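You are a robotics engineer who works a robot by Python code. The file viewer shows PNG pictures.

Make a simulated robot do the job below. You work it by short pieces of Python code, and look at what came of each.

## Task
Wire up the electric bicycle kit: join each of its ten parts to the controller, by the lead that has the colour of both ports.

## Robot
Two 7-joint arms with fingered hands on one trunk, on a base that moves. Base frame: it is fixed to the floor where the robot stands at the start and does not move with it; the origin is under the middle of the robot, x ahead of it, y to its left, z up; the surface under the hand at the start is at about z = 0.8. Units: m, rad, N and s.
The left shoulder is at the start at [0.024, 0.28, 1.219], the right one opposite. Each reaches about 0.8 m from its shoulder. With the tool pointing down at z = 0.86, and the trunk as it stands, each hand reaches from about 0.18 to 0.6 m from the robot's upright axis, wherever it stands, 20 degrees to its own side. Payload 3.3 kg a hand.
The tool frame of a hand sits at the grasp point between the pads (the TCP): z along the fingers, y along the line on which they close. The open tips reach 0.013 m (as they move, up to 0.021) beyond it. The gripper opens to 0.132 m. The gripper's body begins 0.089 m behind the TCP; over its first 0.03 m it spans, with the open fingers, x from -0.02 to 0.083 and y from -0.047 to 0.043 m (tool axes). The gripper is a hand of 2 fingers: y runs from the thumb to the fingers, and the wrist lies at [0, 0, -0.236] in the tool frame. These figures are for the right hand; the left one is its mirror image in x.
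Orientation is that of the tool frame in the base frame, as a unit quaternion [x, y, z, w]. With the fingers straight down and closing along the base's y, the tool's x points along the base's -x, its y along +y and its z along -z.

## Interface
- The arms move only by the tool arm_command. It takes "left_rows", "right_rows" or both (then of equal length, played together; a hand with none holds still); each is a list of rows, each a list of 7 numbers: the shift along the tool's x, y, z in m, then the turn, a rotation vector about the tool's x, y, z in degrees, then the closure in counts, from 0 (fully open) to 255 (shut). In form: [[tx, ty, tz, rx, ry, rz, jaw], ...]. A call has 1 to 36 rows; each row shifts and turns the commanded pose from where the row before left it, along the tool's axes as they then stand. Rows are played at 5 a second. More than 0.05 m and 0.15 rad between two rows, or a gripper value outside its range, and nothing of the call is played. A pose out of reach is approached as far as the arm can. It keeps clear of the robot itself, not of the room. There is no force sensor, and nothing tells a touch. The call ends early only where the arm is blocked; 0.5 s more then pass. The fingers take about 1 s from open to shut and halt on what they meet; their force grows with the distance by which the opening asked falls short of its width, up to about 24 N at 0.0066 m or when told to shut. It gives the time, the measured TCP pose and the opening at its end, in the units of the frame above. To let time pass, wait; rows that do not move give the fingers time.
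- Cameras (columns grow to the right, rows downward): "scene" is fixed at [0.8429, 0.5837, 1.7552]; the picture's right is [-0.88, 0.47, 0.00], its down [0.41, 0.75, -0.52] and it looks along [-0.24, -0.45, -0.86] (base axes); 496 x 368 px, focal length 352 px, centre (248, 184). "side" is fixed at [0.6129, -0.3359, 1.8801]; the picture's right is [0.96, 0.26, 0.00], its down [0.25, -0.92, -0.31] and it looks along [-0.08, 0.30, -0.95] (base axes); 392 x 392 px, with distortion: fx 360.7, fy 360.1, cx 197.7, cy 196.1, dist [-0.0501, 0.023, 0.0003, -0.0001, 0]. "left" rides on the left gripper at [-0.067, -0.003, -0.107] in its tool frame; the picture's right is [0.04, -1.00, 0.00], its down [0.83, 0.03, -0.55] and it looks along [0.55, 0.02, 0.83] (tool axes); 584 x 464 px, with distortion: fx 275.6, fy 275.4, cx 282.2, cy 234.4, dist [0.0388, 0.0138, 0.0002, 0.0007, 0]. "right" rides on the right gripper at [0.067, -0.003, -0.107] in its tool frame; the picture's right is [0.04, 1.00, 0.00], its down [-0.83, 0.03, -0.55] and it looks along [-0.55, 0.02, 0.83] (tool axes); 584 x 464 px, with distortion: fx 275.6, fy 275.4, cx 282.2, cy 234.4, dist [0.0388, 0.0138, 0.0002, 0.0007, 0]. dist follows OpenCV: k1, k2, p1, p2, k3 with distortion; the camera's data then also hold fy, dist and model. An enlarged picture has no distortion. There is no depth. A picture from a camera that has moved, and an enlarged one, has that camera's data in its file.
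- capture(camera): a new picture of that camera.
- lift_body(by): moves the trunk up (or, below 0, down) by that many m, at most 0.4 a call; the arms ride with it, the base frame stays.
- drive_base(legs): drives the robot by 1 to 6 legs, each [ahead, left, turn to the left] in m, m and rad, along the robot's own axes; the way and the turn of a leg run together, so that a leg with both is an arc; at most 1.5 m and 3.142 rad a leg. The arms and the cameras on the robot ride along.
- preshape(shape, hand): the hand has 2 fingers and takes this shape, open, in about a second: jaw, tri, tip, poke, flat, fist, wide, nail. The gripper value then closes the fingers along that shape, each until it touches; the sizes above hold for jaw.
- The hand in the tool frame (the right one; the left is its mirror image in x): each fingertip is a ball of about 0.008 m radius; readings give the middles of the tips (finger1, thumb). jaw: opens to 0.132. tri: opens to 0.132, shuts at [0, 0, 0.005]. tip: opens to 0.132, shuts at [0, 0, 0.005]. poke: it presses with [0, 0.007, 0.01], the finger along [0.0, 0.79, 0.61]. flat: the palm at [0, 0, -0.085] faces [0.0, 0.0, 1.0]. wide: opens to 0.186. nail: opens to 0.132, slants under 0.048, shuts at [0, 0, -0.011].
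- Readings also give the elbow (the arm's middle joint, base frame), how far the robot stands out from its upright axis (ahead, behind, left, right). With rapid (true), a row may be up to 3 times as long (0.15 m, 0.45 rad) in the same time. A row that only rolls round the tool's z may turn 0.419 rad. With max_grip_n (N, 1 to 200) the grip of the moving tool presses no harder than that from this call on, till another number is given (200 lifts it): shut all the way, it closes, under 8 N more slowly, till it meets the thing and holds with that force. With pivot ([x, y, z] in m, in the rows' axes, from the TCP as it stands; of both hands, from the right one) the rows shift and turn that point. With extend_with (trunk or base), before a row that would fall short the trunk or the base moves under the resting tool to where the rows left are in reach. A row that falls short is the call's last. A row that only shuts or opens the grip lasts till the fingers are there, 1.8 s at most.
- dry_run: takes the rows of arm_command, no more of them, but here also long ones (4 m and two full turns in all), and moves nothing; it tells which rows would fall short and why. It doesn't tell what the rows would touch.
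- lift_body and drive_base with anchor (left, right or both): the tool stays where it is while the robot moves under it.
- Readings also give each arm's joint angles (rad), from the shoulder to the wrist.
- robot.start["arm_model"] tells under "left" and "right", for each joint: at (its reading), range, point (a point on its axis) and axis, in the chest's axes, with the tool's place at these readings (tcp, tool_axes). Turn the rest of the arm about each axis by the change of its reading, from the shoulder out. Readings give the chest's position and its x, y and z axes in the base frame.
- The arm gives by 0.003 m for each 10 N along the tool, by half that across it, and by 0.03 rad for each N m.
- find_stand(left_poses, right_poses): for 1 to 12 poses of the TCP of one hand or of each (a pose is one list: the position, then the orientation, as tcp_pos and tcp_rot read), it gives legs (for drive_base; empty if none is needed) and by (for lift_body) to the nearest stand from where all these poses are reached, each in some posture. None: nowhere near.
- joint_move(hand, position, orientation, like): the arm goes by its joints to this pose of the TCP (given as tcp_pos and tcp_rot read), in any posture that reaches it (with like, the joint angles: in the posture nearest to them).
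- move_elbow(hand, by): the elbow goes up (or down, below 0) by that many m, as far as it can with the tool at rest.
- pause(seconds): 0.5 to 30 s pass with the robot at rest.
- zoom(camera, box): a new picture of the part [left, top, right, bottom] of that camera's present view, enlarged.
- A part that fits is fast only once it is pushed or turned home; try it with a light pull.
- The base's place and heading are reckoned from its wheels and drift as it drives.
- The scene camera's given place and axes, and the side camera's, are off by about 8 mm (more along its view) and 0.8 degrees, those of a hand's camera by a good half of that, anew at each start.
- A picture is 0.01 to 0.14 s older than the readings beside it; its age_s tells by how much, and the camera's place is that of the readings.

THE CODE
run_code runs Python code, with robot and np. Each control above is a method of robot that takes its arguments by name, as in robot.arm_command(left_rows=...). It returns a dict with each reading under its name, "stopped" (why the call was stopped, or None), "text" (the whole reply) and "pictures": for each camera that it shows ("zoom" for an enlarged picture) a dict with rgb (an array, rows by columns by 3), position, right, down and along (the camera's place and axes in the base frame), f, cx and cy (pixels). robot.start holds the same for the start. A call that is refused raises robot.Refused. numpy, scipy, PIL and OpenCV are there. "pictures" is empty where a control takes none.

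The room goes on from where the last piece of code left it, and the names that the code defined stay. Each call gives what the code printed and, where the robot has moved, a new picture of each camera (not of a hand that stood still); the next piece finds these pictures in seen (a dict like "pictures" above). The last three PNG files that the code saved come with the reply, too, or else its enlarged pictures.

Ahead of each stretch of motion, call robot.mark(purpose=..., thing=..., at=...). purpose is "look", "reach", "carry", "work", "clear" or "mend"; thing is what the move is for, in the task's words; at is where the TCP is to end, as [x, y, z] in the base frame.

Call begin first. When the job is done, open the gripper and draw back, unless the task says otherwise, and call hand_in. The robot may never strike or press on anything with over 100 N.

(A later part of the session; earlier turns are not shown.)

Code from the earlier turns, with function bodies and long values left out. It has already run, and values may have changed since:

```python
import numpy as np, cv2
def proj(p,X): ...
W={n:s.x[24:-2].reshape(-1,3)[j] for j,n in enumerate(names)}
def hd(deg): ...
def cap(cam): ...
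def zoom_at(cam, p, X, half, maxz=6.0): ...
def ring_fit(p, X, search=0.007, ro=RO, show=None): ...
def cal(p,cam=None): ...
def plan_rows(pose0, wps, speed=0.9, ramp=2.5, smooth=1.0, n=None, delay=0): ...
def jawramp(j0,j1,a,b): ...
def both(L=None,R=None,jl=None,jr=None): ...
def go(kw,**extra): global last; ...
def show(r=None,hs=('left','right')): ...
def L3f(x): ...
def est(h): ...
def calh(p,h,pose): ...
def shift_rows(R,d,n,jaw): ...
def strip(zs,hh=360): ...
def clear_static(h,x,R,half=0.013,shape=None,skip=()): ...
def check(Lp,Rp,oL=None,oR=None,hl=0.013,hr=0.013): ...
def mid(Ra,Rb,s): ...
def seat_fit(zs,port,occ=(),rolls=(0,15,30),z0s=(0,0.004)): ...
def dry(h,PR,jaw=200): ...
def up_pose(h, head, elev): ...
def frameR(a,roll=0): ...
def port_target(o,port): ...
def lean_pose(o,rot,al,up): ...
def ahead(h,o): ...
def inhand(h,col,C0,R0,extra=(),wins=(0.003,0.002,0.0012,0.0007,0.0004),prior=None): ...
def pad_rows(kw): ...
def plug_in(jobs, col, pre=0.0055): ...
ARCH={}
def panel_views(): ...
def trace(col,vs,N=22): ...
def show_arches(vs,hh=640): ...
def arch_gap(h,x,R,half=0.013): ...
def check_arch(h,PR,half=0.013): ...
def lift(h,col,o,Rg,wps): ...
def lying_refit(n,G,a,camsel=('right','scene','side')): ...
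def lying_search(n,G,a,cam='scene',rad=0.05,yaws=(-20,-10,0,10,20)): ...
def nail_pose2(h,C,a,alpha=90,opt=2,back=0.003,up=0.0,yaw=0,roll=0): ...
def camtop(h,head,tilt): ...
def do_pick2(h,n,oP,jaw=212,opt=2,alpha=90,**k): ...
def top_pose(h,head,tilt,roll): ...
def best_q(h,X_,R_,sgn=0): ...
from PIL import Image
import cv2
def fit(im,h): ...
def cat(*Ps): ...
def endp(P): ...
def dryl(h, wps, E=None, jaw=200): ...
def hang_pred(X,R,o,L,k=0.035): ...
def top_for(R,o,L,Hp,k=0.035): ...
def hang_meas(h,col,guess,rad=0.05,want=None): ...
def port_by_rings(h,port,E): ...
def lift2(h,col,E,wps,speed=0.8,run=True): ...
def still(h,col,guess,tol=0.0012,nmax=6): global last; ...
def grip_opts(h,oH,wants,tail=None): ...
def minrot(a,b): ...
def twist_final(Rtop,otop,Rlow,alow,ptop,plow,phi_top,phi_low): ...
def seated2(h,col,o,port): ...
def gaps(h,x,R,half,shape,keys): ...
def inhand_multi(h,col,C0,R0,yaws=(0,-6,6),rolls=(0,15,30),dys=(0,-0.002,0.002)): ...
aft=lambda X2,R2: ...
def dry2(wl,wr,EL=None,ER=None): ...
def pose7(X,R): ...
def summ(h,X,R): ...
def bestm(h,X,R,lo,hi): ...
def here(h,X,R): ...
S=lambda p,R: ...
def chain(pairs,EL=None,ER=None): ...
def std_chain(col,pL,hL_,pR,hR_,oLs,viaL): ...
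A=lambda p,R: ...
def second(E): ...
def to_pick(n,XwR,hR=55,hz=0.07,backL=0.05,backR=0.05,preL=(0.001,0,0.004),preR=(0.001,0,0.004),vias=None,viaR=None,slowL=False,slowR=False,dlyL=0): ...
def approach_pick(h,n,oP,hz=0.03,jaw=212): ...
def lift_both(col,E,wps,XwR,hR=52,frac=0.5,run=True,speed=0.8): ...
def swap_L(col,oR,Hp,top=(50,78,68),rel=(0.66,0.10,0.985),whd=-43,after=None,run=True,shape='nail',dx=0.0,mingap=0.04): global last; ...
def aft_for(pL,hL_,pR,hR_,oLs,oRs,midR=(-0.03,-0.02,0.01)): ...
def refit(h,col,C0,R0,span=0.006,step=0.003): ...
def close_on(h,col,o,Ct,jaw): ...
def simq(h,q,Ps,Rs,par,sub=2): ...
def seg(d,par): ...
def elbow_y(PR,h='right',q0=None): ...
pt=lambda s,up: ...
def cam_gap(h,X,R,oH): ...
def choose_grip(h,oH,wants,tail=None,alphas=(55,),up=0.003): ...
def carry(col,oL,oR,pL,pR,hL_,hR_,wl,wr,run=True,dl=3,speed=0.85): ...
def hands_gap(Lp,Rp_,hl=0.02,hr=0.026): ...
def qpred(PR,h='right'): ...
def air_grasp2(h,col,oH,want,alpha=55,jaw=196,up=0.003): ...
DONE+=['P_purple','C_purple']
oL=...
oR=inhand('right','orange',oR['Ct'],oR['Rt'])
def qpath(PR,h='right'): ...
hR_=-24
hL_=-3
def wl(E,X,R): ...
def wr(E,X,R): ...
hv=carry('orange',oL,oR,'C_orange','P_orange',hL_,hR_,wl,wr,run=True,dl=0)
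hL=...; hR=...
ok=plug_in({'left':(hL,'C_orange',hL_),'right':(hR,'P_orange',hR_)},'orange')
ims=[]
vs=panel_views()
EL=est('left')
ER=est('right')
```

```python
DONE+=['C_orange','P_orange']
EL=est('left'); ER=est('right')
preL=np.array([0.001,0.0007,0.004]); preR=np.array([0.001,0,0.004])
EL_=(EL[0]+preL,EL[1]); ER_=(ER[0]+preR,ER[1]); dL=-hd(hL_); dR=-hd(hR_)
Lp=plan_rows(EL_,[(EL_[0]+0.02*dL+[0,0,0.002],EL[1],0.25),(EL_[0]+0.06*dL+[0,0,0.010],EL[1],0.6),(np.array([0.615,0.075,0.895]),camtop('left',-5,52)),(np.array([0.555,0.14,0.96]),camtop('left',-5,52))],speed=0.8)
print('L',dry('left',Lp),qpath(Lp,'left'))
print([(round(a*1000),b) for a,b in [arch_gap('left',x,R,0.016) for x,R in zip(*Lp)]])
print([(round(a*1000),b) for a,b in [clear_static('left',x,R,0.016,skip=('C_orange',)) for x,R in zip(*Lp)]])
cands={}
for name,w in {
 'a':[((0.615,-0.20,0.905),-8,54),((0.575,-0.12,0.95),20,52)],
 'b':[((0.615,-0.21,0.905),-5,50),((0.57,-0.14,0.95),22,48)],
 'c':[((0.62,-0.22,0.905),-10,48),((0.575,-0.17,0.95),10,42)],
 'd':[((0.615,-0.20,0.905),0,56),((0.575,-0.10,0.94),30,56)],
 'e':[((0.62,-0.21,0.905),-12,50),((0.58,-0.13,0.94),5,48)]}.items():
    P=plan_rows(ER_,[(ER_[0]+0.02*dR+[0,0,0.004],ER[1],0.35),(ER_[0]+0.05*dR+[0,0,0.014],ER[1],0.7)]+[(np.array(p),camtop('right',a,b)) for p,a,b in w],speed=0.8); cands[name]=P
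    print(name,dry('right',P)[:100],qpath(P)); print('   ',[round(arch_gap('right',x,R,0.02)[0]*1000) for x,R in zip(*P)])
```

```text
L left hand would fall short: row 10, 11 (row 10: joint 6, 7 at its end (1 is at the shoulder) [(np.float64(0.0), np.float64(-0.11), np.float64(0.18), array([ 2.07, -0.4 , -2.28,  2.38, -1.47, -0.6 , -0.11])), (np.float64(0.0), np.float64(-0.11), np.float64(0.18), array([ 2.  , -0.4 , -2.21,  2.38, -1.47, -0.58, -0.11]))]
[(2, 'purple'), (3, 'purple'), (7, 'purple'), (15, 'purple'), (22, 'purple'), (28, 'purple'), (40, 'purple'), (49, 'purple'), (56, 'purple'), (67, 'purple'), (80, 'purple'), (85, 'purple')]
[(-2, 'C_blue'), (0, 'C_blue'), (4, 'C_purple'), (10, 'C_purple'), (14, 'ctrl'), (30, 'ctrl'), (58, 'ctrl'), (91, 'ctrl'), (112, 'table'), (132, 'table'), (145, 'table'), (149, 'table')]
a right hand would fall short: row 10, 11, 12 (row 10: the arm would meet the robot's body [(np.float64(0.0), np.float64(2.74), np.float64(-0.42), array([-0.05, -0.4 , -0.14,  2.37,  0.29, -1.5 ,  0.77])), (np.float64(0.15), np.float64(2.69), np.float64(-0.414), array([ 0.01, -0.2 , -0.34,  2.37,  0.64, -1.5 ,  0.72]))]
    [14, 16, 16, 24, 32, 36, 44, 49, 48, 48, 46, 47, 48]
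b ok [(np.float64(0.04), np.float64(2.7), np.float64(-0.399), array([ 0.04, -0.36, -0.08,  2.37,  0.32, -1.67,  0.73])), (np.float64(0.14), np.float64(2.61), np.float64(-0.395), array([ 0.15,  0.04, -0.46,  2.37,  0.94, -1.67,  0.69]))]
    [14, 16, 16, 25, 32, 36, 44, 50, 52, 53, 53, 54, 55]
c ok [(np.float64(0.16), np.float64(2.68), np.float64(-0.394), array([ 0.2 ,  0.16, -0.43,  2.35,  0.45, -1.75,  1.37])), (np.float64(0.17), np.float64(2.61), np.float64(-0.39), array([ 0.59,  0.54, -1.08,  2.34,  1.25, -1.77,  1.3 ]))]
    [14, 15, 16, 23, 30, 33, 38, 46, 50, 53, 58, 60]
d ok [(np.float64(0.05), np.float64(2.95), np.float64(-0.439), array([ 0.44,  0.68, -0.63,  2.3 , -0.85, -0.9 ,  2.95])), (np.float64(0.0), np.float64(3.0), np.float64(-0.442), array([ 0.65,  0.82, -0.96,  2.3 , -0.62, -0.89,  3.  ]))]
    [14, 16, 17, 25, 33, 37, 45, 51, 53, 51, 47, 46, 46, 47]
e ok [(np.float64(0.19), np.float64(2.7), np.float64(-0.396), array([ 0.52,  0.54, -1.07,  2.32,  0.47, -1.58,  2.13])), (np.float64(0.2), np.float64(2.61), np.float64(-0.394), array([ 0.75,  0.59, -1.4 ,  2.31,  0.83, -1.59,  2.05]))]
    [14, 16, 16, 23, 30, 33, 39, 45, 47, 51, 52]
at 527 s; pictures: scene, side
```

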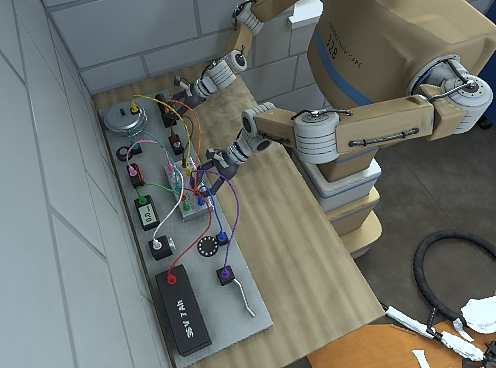

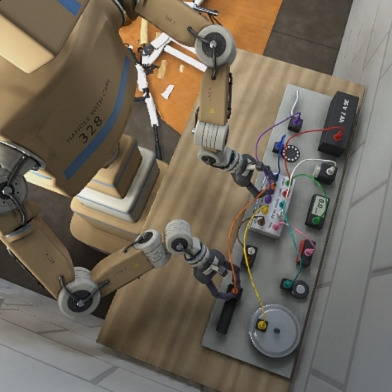

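```python
out=[]
for yf in(-0.22,-0.17,-0.12):
  for hf,tf in((-15,35),(0,35),(15,35),(30,30),(-15,20),(10,20),(35,42)):
    for zf in(0.93,0.98):
      Xf=np.array([0.545,yf,zf]); Rf=camtop('right',hf,tf); b=ER_[0]+0.055*dR+[0,0,0.014]
      P=plan_rows(ER_,[(ER_[0]+0.02*dR+[0,0,0.004],ER[1],0.35),(b,ER[1],0.7),((b+Xf)/2+[-0.005,0,-0.008],mid(ER[1],Rf,0.5)),(Xf,Rf)],speed=0.8)
      q=qpath(P); out.append((min(q[0][2],q[1][2]),min(q[0][0],q[1][0]),yf,hf,tf,zf,round(arch_gap('right',Xf,Rf,0.074)[0]*1000),P))
out.sort(key=lambda o:-o[0])
for o in out[:16]: print(o[:7],dry('right',o[7])[:90])
outL=[]
for yf in(0.12,0.18):
  for hf,tf in((-20,50),(-30,45),(-15,35),(-35,55),(-25,30)):
      Xf=np.array([0.545,yf,0.95]); Rf=camtop('left',hf,tf)
      P=plan_rows(EL_,[(EL_[0]+0.02*dL+[0,0,0.002],EL[1],0.25),(EL_[0]+0.06*dL+[0,0,0.010],EL[1],0.6),(np.array([0.615,0.075,0.895]),mid(EL[1],Rf,0.45)),(Xf,Rf)],speed=0.8)
      q=qpath(P,'left'); outL.append(P); print(len(outL)-1,yf,hf,tf,min(q[0][0],q[1][0]),dry('left',P)[:70],round(arch_gap('left',Xf,Rf,0.074)[0]*1000),min(round(arch_gap('left',x,R,0.016)[0]*1000) for x,R in list(zip(*P))[3:]))
```

```text
(np.float64(-0.383), np.float64(0.0), -0.12, -15, 20, 0.93, 82) right hand would fall short: row 9, 10, 11 (row 9: joint 6 at its end (1 is at the shoulde
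(np.float64(-0.383), np.float64(0.0), -0.12, -15, 20, 0.98, 79) right hand would fall short: row 8, 9, 10, 11 (row 8: joint 6 at its end (1 is at the shou
(np.float64(-0.384), np.float64(0.0), -0.17, -15, 20, 0.93, 72) right hand would fall short: row 9, 10, 11 (row 9: joint 6 at its end (1 is at the shoulde
(np.float64(-0.384), np.float64(0.0), -0.17, -15, 20, 0.98, 68) right hand would fall short: row 8, 9, 10, 11 (row 8: joint 6 at its end (1 is at the shou
(np.float64(-0.384), np.float64(0.0), -0.12, -15, 35, 0.93, 81) ok
(np.float64(-0.385), np.float64(0.0), -0.22, -15, 20, 0.93, 70) right hand would fall short: row 9, 10 (row 9: joint 6 at its end (1 is at the shoulder)
(np.float64(-0.385), np.float64(0.0), -0.22, -15, 20, 0.98, 68) right hand would fall short: row 8, 9, 10, 11 (row 8: joint 6 at its end (1 is at the shou
(np.float64(-0.385), np.float64(0.0), -0.12, -15, 35, 0.98, 78) right hand would fall short: row 8, 9, 10 (row 8: joint 6 at its end (1 is at the shoulder
(np.float64(-0.385), np.float64(0.0), -0.12, 10, 20, 0.93, 89) right hand would fall short: row 10, 11, 12 (row 10: joint 6 at its end (1 is at the shoul
(np.float64(-0.386), np.float64(0.0), -0.12, 10, 20, 0.98, 83) right hand would fall short: row 9, 10, 11, 12 (row 9: joint 6 at its end (1 is at the sho
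(np.float64(-0.387), np.float64(0.0), -0.17, 10, 20, 0.93, 103) right hand would fall short: row 10, 11 (row 10: joint 6 at its end (1 is at the shoulder)
(np.float64(-0.387), np.float64(0.0), -0.17, 10, 20, 0.98, 99) right hand would fall short: row 9, 10, 11, 12 (row 9: joint 6 at its end (1 is at the sho
(np.float64(-0.387), np.float64(0.0), -0.12, 0, 35, 0.98, 95) right hand would fall short: row 9, 10 (row 9: joint 6 at its end (1 is at the shoulder)
(np.float64(-0.388), np.float64(0.0), -0.22, 10, 20, 0.93, 104) right hand would fall short: row 10, 11 (row 10: joint 6 at its end (1 is at the shoulder)
(np.float64(-0.388), np.float64(0.0), -0.22, 10, 20, 0.98, 100) right hand would fall short: row 9, 10, 11, 12 (row 9: joint 6 at its end (1 is at the sho
(np.float64(-0.388), np.float64(0.0), -0.17, -15, 35, 0.93, 72) ok
0 0.12 -20 50 0.0 left hand would fall short: row 9, 10, 11 (row 9: joint 7 at its end ( 75 14
1 0.12 -30 45 0.03 ok 63 15
2 0.12 -15 35 0.01 ok 82 14
3 0.12 -35 55 0.0 ok 56 16
4 0.12 -25 30 0.06 ok 70 16
5 0.18 -20 50 0.0 left hand would fall short: row 9, 10, 11, 12 (row 9: the arm would me 96 14
6 0.18 -30 45 0.0 left hand would fall short: row 11, 12 (row 11: joint 4 at its end (1  84 15
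7 0.18 -15 35 0.01 ok 104 14
8 0.18 -35 55 0.0 left hand would fall short: row 11, 12 (row 11: joint 3, 4 at its end  77 16
9 0.18 -25 30 0.06 ok 91 16
at 527 s; pictures: scene, side
```

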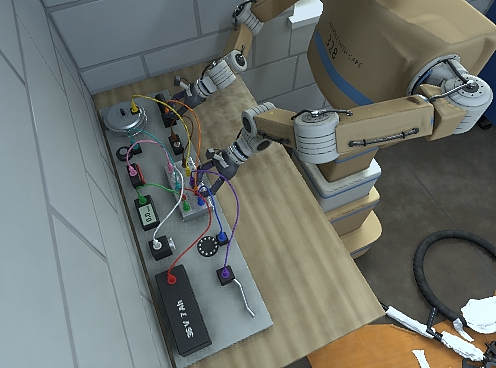

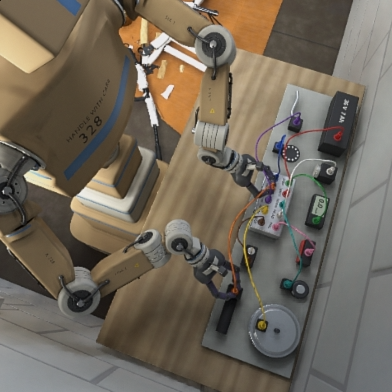

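```python
Xf=np.array([0.555,-0.14,0.93]); Rf=camtop('right',-5,41); b=ER_[0]+0.055*dR+[0,0,0.014]
Rp_=plan_rows(ER_,[(ER_[0]+0.02*dR+[0,0,0.004],ER[1],0.3),(b,ER[1],0.6),((b+Xf)/2+[-0.005,0,-0.008],mid(ER[1],Rf,0.5)),(Xf,Rf)],speed=0.75)
XfL=np.array([0.55,0.17,0.945]); RfL=camtop('left',-27,33)
Lp=plan_rows(EL_,[(EL_[0]+0.02*dL+[0,0,0.002],EL[1],0.25),(EL_[0]+0.06*dL+[0,0,0.010],EL[1],0.6),(np.array([0.61,0.075,0.895]),mid(EL[1],RfL,0.45)),(XfL,RfL)],speed=0.75)
jl=jawramp(222,0,6,11); jr=jawramp(212,0,6,11); kw=both(Lp,Rp_,jl,jr)
print(robot.dry_run(**kw)['text'][:120]); print(qpath(Rp_)); print(qpath(Lp,'left'))
for h,P in(('left',Lp),('right',Rp_)):
    J=[kw[h+'_rows'][0][6]]+[r_[6] for r_ in kw[h+'_rows']]; hf=[0.008+0.066*(1-j/255) for j in J]
    print(h,[int(j) for j in J]); print(' arch',[round(arch_gap(h,x,R,a)[0]*1000) for x,R,a in zip(*P,hf)]); print(' static',[round(clear_static(h,x,R,a)[0]*1000) for x,R,a in zip(*P,hf)])
check(Lp,Rp_,hl=0.074,hr=0.074)
```

```text
every row is in reach
left fingertips at the last pose, as now bent (base frame): [[0.555, 0.179, 0.935], [0.545, 0.159,
[(np.float64(0.18), np.float64(2.73), np.float64(-0.391), array([ 0.71,  0.54, -1.28,  2.33,  0.52, -1.83,  2.39])), (np.float64(0.17), np.float64(2.67), np.float64(-0.39), array([ 0.87,  0.57, -1.49,  2.33,  0.73, -1.83,  2.36]))]
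[(np.float64(0.08), np.float64(-1.31), np.float64(0.247), array([ 1.73,  0.45, -1.77,  2.42, -1.38, -0.6 , -1.58])), (np.float64(0.06), np.float64(-1.33), np.float64(0.248), array([ 1.77,  0.45, -1.82,  2.42, -1.34, -0.6 , -1.58]))]
left [222, 222, 222, 222, 222, 222, 222, 178, 133, 89, 44, 0, 0]
 arch [2, 3, 7, 15, 22, 27, 33, 38, 40, 46, 60, 74, 79]
 static [-2, -1, 2, 8, 14, 28, 51, 76, 92, 106, 121, 130, 133]
right [212, 212, 212, 212, 212, 212, 212, 170, 127, 85, 42, 0, 0]
 arch [14, 15, 15, 19, 30, 36, 44, 57, 66, 73, 77]
 static [4, 4, 5, 12, 22, 42, 69, 94, 107, 115, 118]
rows 12 hands gap 69 8 L (-8, 'C_yellow', 0) R (-5, 'P_brown', 1) span
at 527 s; pictures: scene, side
```

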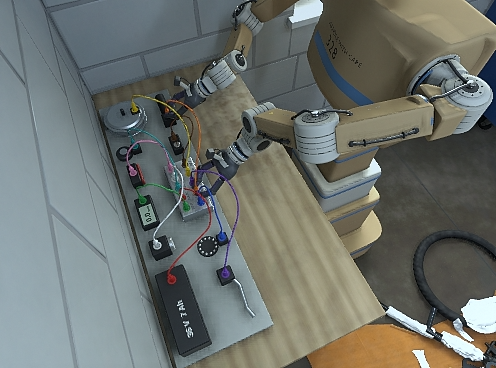

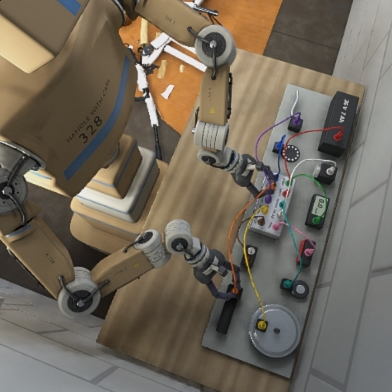

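```python
rel=dict(left_rows=shift_rows(EL[1],(0.001,0,0.004),1,255)+shift_rows(EL[1],(0,0.0007,0),1,222)+[[0]*6+[222.0]],
         right_rows=shift_rows(ER[1],preR,1,255)+[[0]*6+[212.0]]*2)
robot.mark(purpose='clear',thing='orange lead',at=L3f(XfL)); r=go(rel); print(r['left_width'],r['right_width'])
if not r['stopped']:
    r=go(kw); show(); print(r['stands out'],r['stopped'])
Image.fromarray(strip([v['rgb'] for v in panel_views()],900)).save('a.png')
```

```text
0.0163 0.0242
left [0.5471, 0.1708, 0.9428] w 0.1319 tips [[0.0, 0.0739, 0.004], [-0.0003, -0.0743, 0.0055]] q [1.906, 0.382, -2.005, 2.435, -1.168, -0.614, -1.532] elb [0.4954, 0.3996, 1.2955]
right [0.5547, -0.1405, 0.9253] w 0.132 tips [[0.0004, 0.0741, 0.0047], [0.0004, -0.0745, 0.0051]] q [0.782, 0.572, -1.405, 2.332, 0.621, -1.813, 2.386] elb [0.3393, -0.3717, 1.0368]
t 531.8
[0.417, 0.304, 0.437, 0.477] None
at 532 s; pictures: scene, right, left, side, a.png
```

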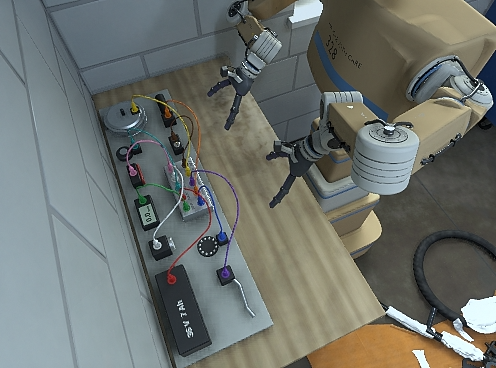

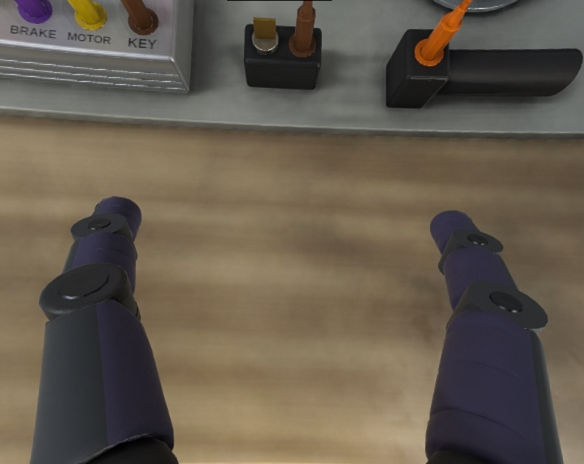

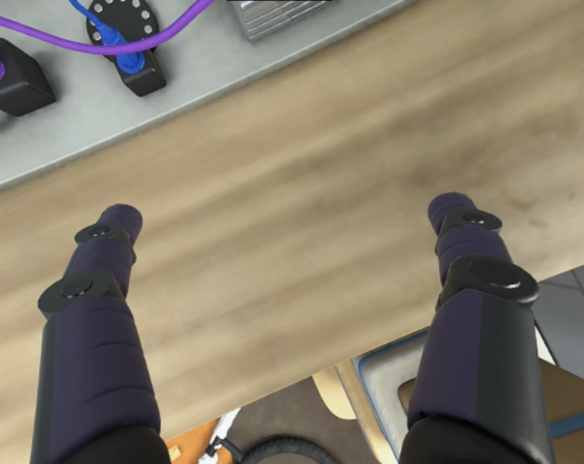

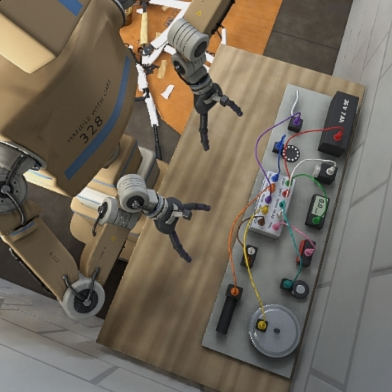

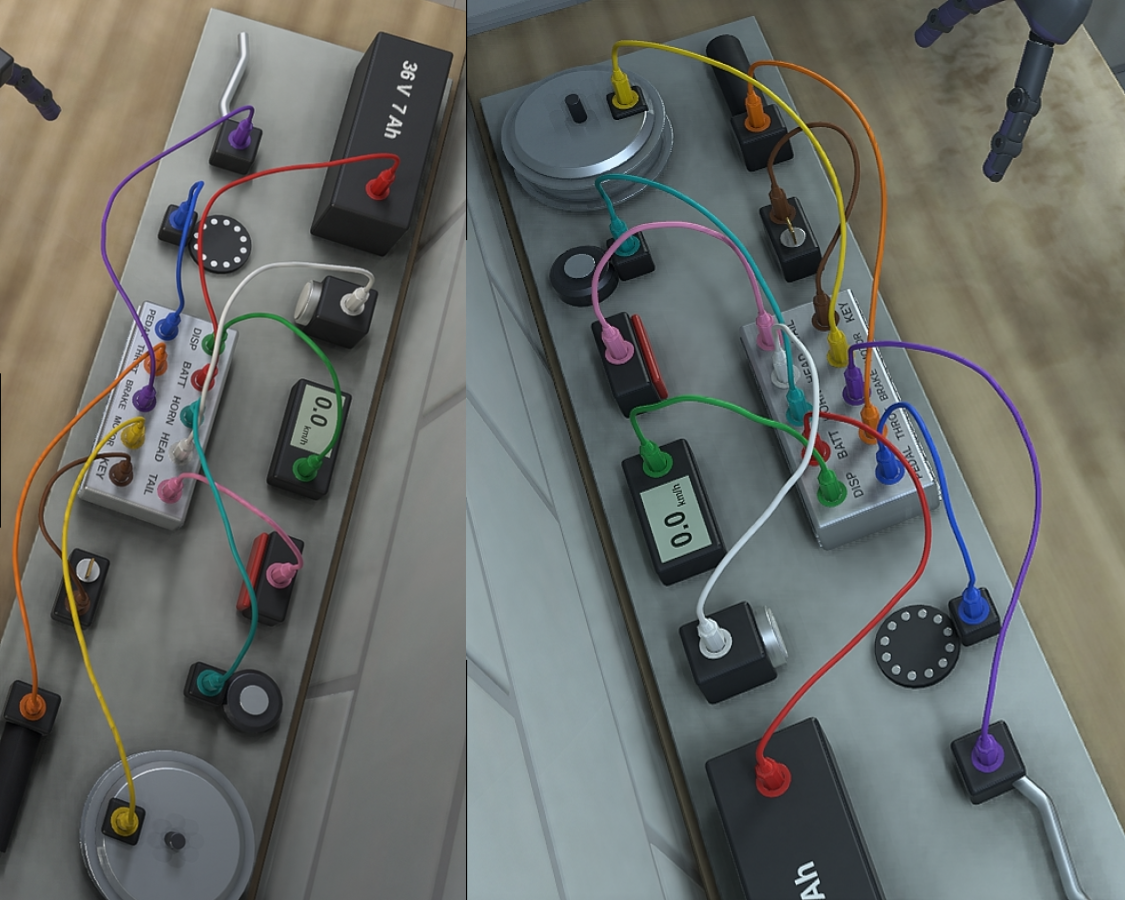

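```python
tiles=[]; SS={c:cal(cap(c),c) for c in('scene','side')}
for pn in sorted(DONE):
    zs=[cal(zoom_at(c,SS[c],W[pn]+[0,0,0.012],0.024),c) for c in('scene','side')]
    try:
        o=seat_fit(zs,pn); print(pn,'gap',round(o['gap']*1000,1),'fit',o['inl'],o['n'],'tilt',np.round(np.degrees(o['R'][:2,2]),1))
    except Exception as e: print(pn,'fit failed',e)
    row=[]
    for z in zs:
        u=proj(z,(W[pn]+[0,0,0.012])[None])[0]; s=z['f']*0.022/np.linalg.norm(W[pn]-np.array(z['position']))
        im=cv2.getRectSubPix(z['rgb'],(int(2*s),int(2*s)),(float(u[0]),float(u[1]))); im=cv2.resize(im,(190,190),interpolation=cv2.INTER_CUBIC); row.append(im)
    t=np.hstack(row).copy(); cv2.putText(t,pn,(3,14),cv2.FONT_HERSHEY_SIMPLEX,0.5,(255,255,255),1); tiles.append(t)
Image.fromarray(np.vstack([np.hstack(tiles[i:i+4]) for i in range(0,20,4)])).save('a.png')
ims=[]
E=est('right'); p=calh(cap('right'),'right',E)
for pn in('P_orange','P_brown','C_brown','C_yellow'):
    ims.append(zoom_at('right',p,W[pn]+[0,0,0.004],0.018)['rgb'])
Image.fromarray(strip(ims,360)).save('b.png')
```

```text
C_blue gap 0.2 fit 86 116 tilt [-0.6 -0.2]
C_brown gap 1.2 fit 90 120 tilt [1.4 1.1]
C_green gap -0.6 fit 83 105 tilt [0.9 0.1]
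C_orange gap -0.1 fit 71 97 tilt [0.  0.2]
C_pink gap -0.4 fit 68 79 tilt [0.9 0. ]
C_purple gap 1.4 fit 105 154 tilt [ 0.2 -0.1]
C_red gap 1.3 fit 71 95 tilt [-0.5 -0.4]
C_teal gap 0.2 fit 64 87 tilt [ 1.3 -0.5]
C_white gap 1.7 fit 37 47 tilt [-0.  1.]
C_yellow gap -0.8 fit 77 116 tilt [1.4 1. ]
P_blue gap 0.0 fit 63 99 tilt [ 2.3 -0.6]
P_brown gap -0.1 fit 55 89 tilt [-1.9 -0.6]
P_green gap -0.3 fit 85 94 tilt [ 0.1 -0.1]
P_orange gap -0.8 fit 94 122 tilt [3.1 0.4]
P_pink gap -0.3 fit 85 100 tilt [0.6 1.4]
P_purple gap 0.1 fit 83 117 tilt [ 0.6 -0.7]
P_red gap 0.0 fit 84 104 tilt [1.3 0.8]
P_teal gap -0.1 fit 53 61 tilt [0.4 0. ]
P_white gap 0.1 fit 86 119 tilt [-0.7  0.5]
P_yellow gap 0.5 fit 88 116 tilt [ 2.  -2.6]
at 532 s; pictures: a.png, b.png
```

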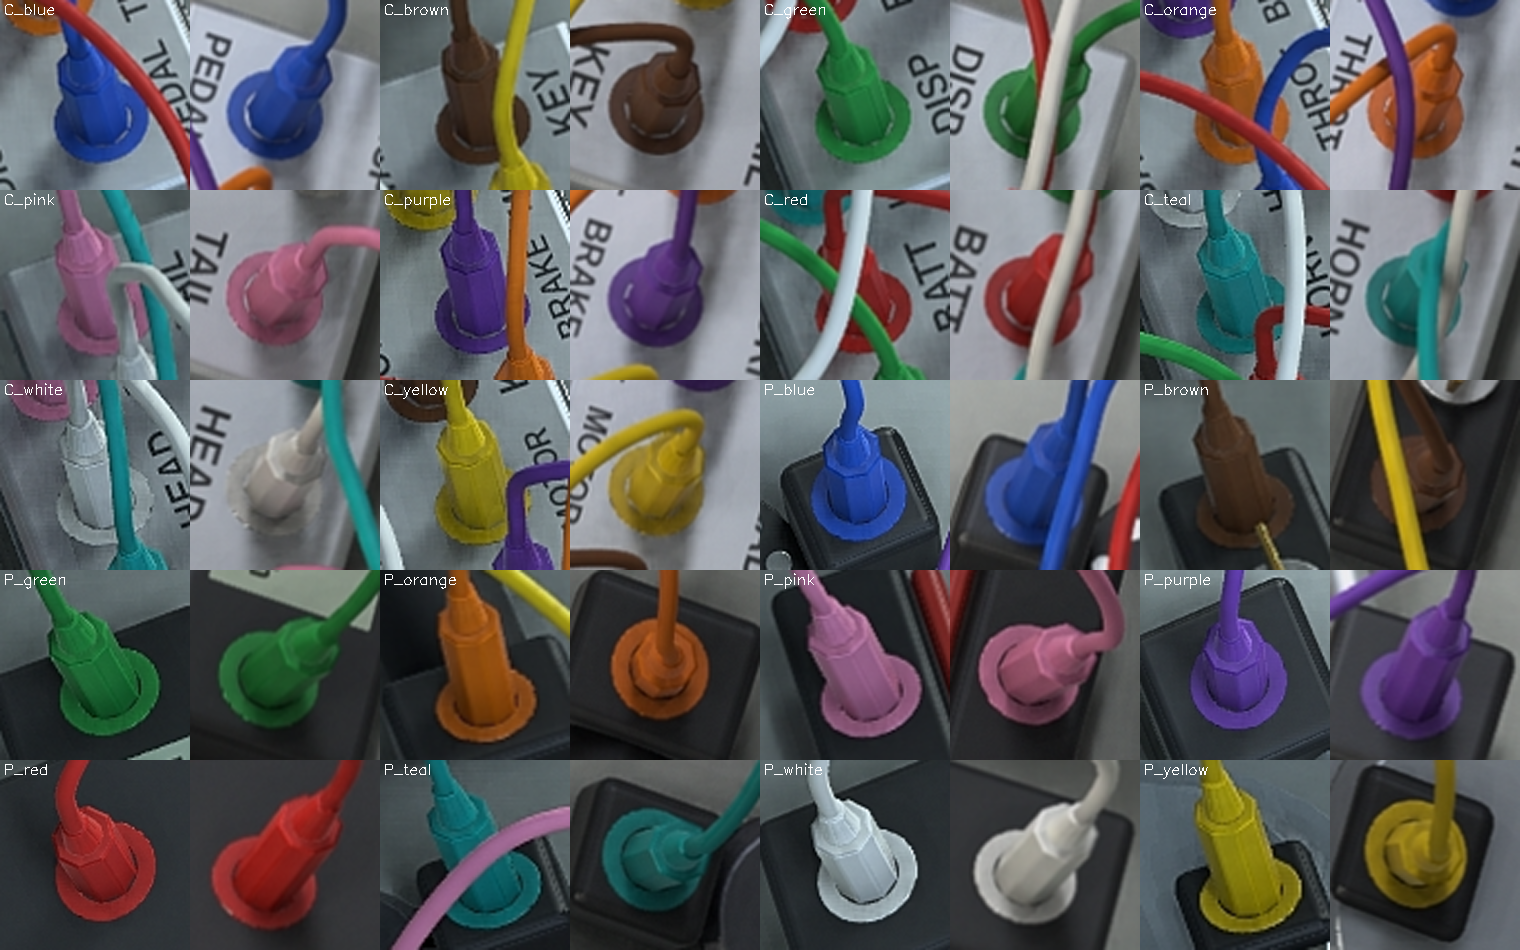

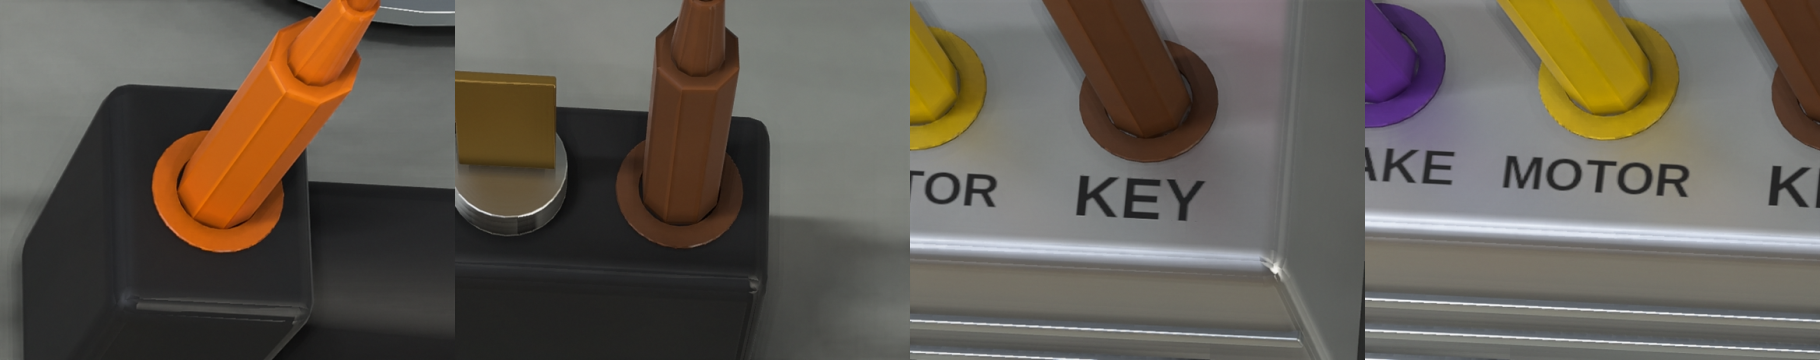

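```python
E=est('right'); p=calh(cap('right'),'right',E); ims=[]
for pn in('P_orange','P_brown','C_brown','C_yellow','C_purple'):
    z=calh(zoom_at('right',p,W[pn]+[0,0,0.004],0.018),'right',E); q=ring_fit(z,W[pn],0.003)
    if q: print(pn,'ring n',q['n'],'ring vs map',np.round((q['X']-W[pn])*1000,1))
    u=proj(z,(W[pn]+[0,0,0.002])[None])[0]; s=int(z['f']*0.016/np.linalg.norm(W[pn]-np.array(z['position'])))
    im=cv2.resize(cv2.getRectSubPix(z['rgb'],(2*s,2*s),(float(u[0]),float(u[1]))),(380,380),interpolation=cv2.INTER_CUBIC); ims.append(np.clip((im/255.)**0.7*255,0,255).astype(np.uint8))
Image.fromarray(np.hstack(ims)).save('b.png')
a=robot.start['pictures']['scene']['rgb'][85:360,90:290]; b=cap('scene')['rgb'][85:360,90:290]
c=robot.start['pictures']['side']['rgb'][80:370,195:370]; d_=cap('side')['rgb'][80:370,195:370]
Image.fromarray(strip([cv2.resize(x,None,fx=3,fy=3,interpolation=cv2.INTER_CUBIC) for x in(a,b,c,d_)],700)).save('a.png')
```

```text
P_orange ring n 108 ring vs map [ 1.1 -0.4  0. ]
P_brown ring n 90 ring vs map [ 1.1 -0.   0. ]
C_brown ring n 113 ring vs map [1.  0.4 0. ]
C_yellow ring n 75 ring vs map [1.  0.6 0. ]
C_purple ring n 75 ring vs map [1.1 0.7 0. ]
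at 532 s; pictures: b.png, a.png
```

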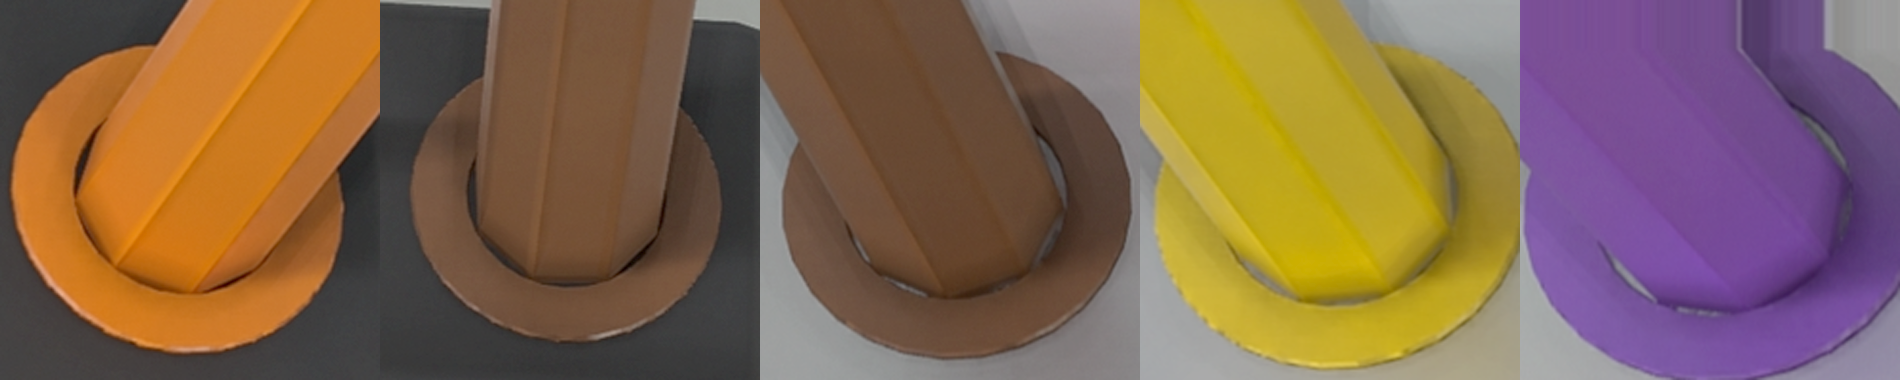

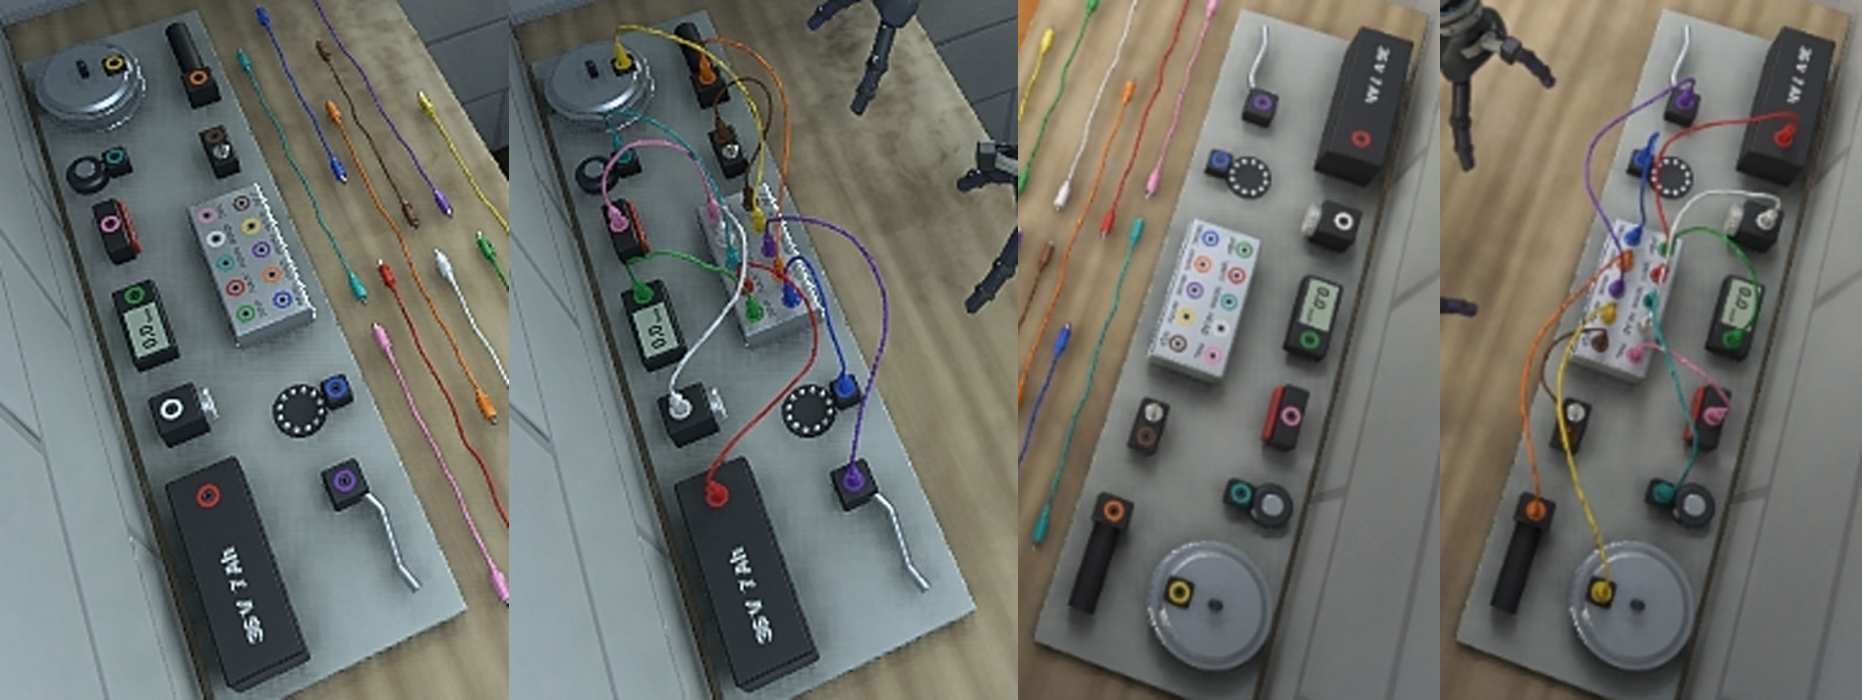

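Request:
hand_in()

```text
Handed in.
```

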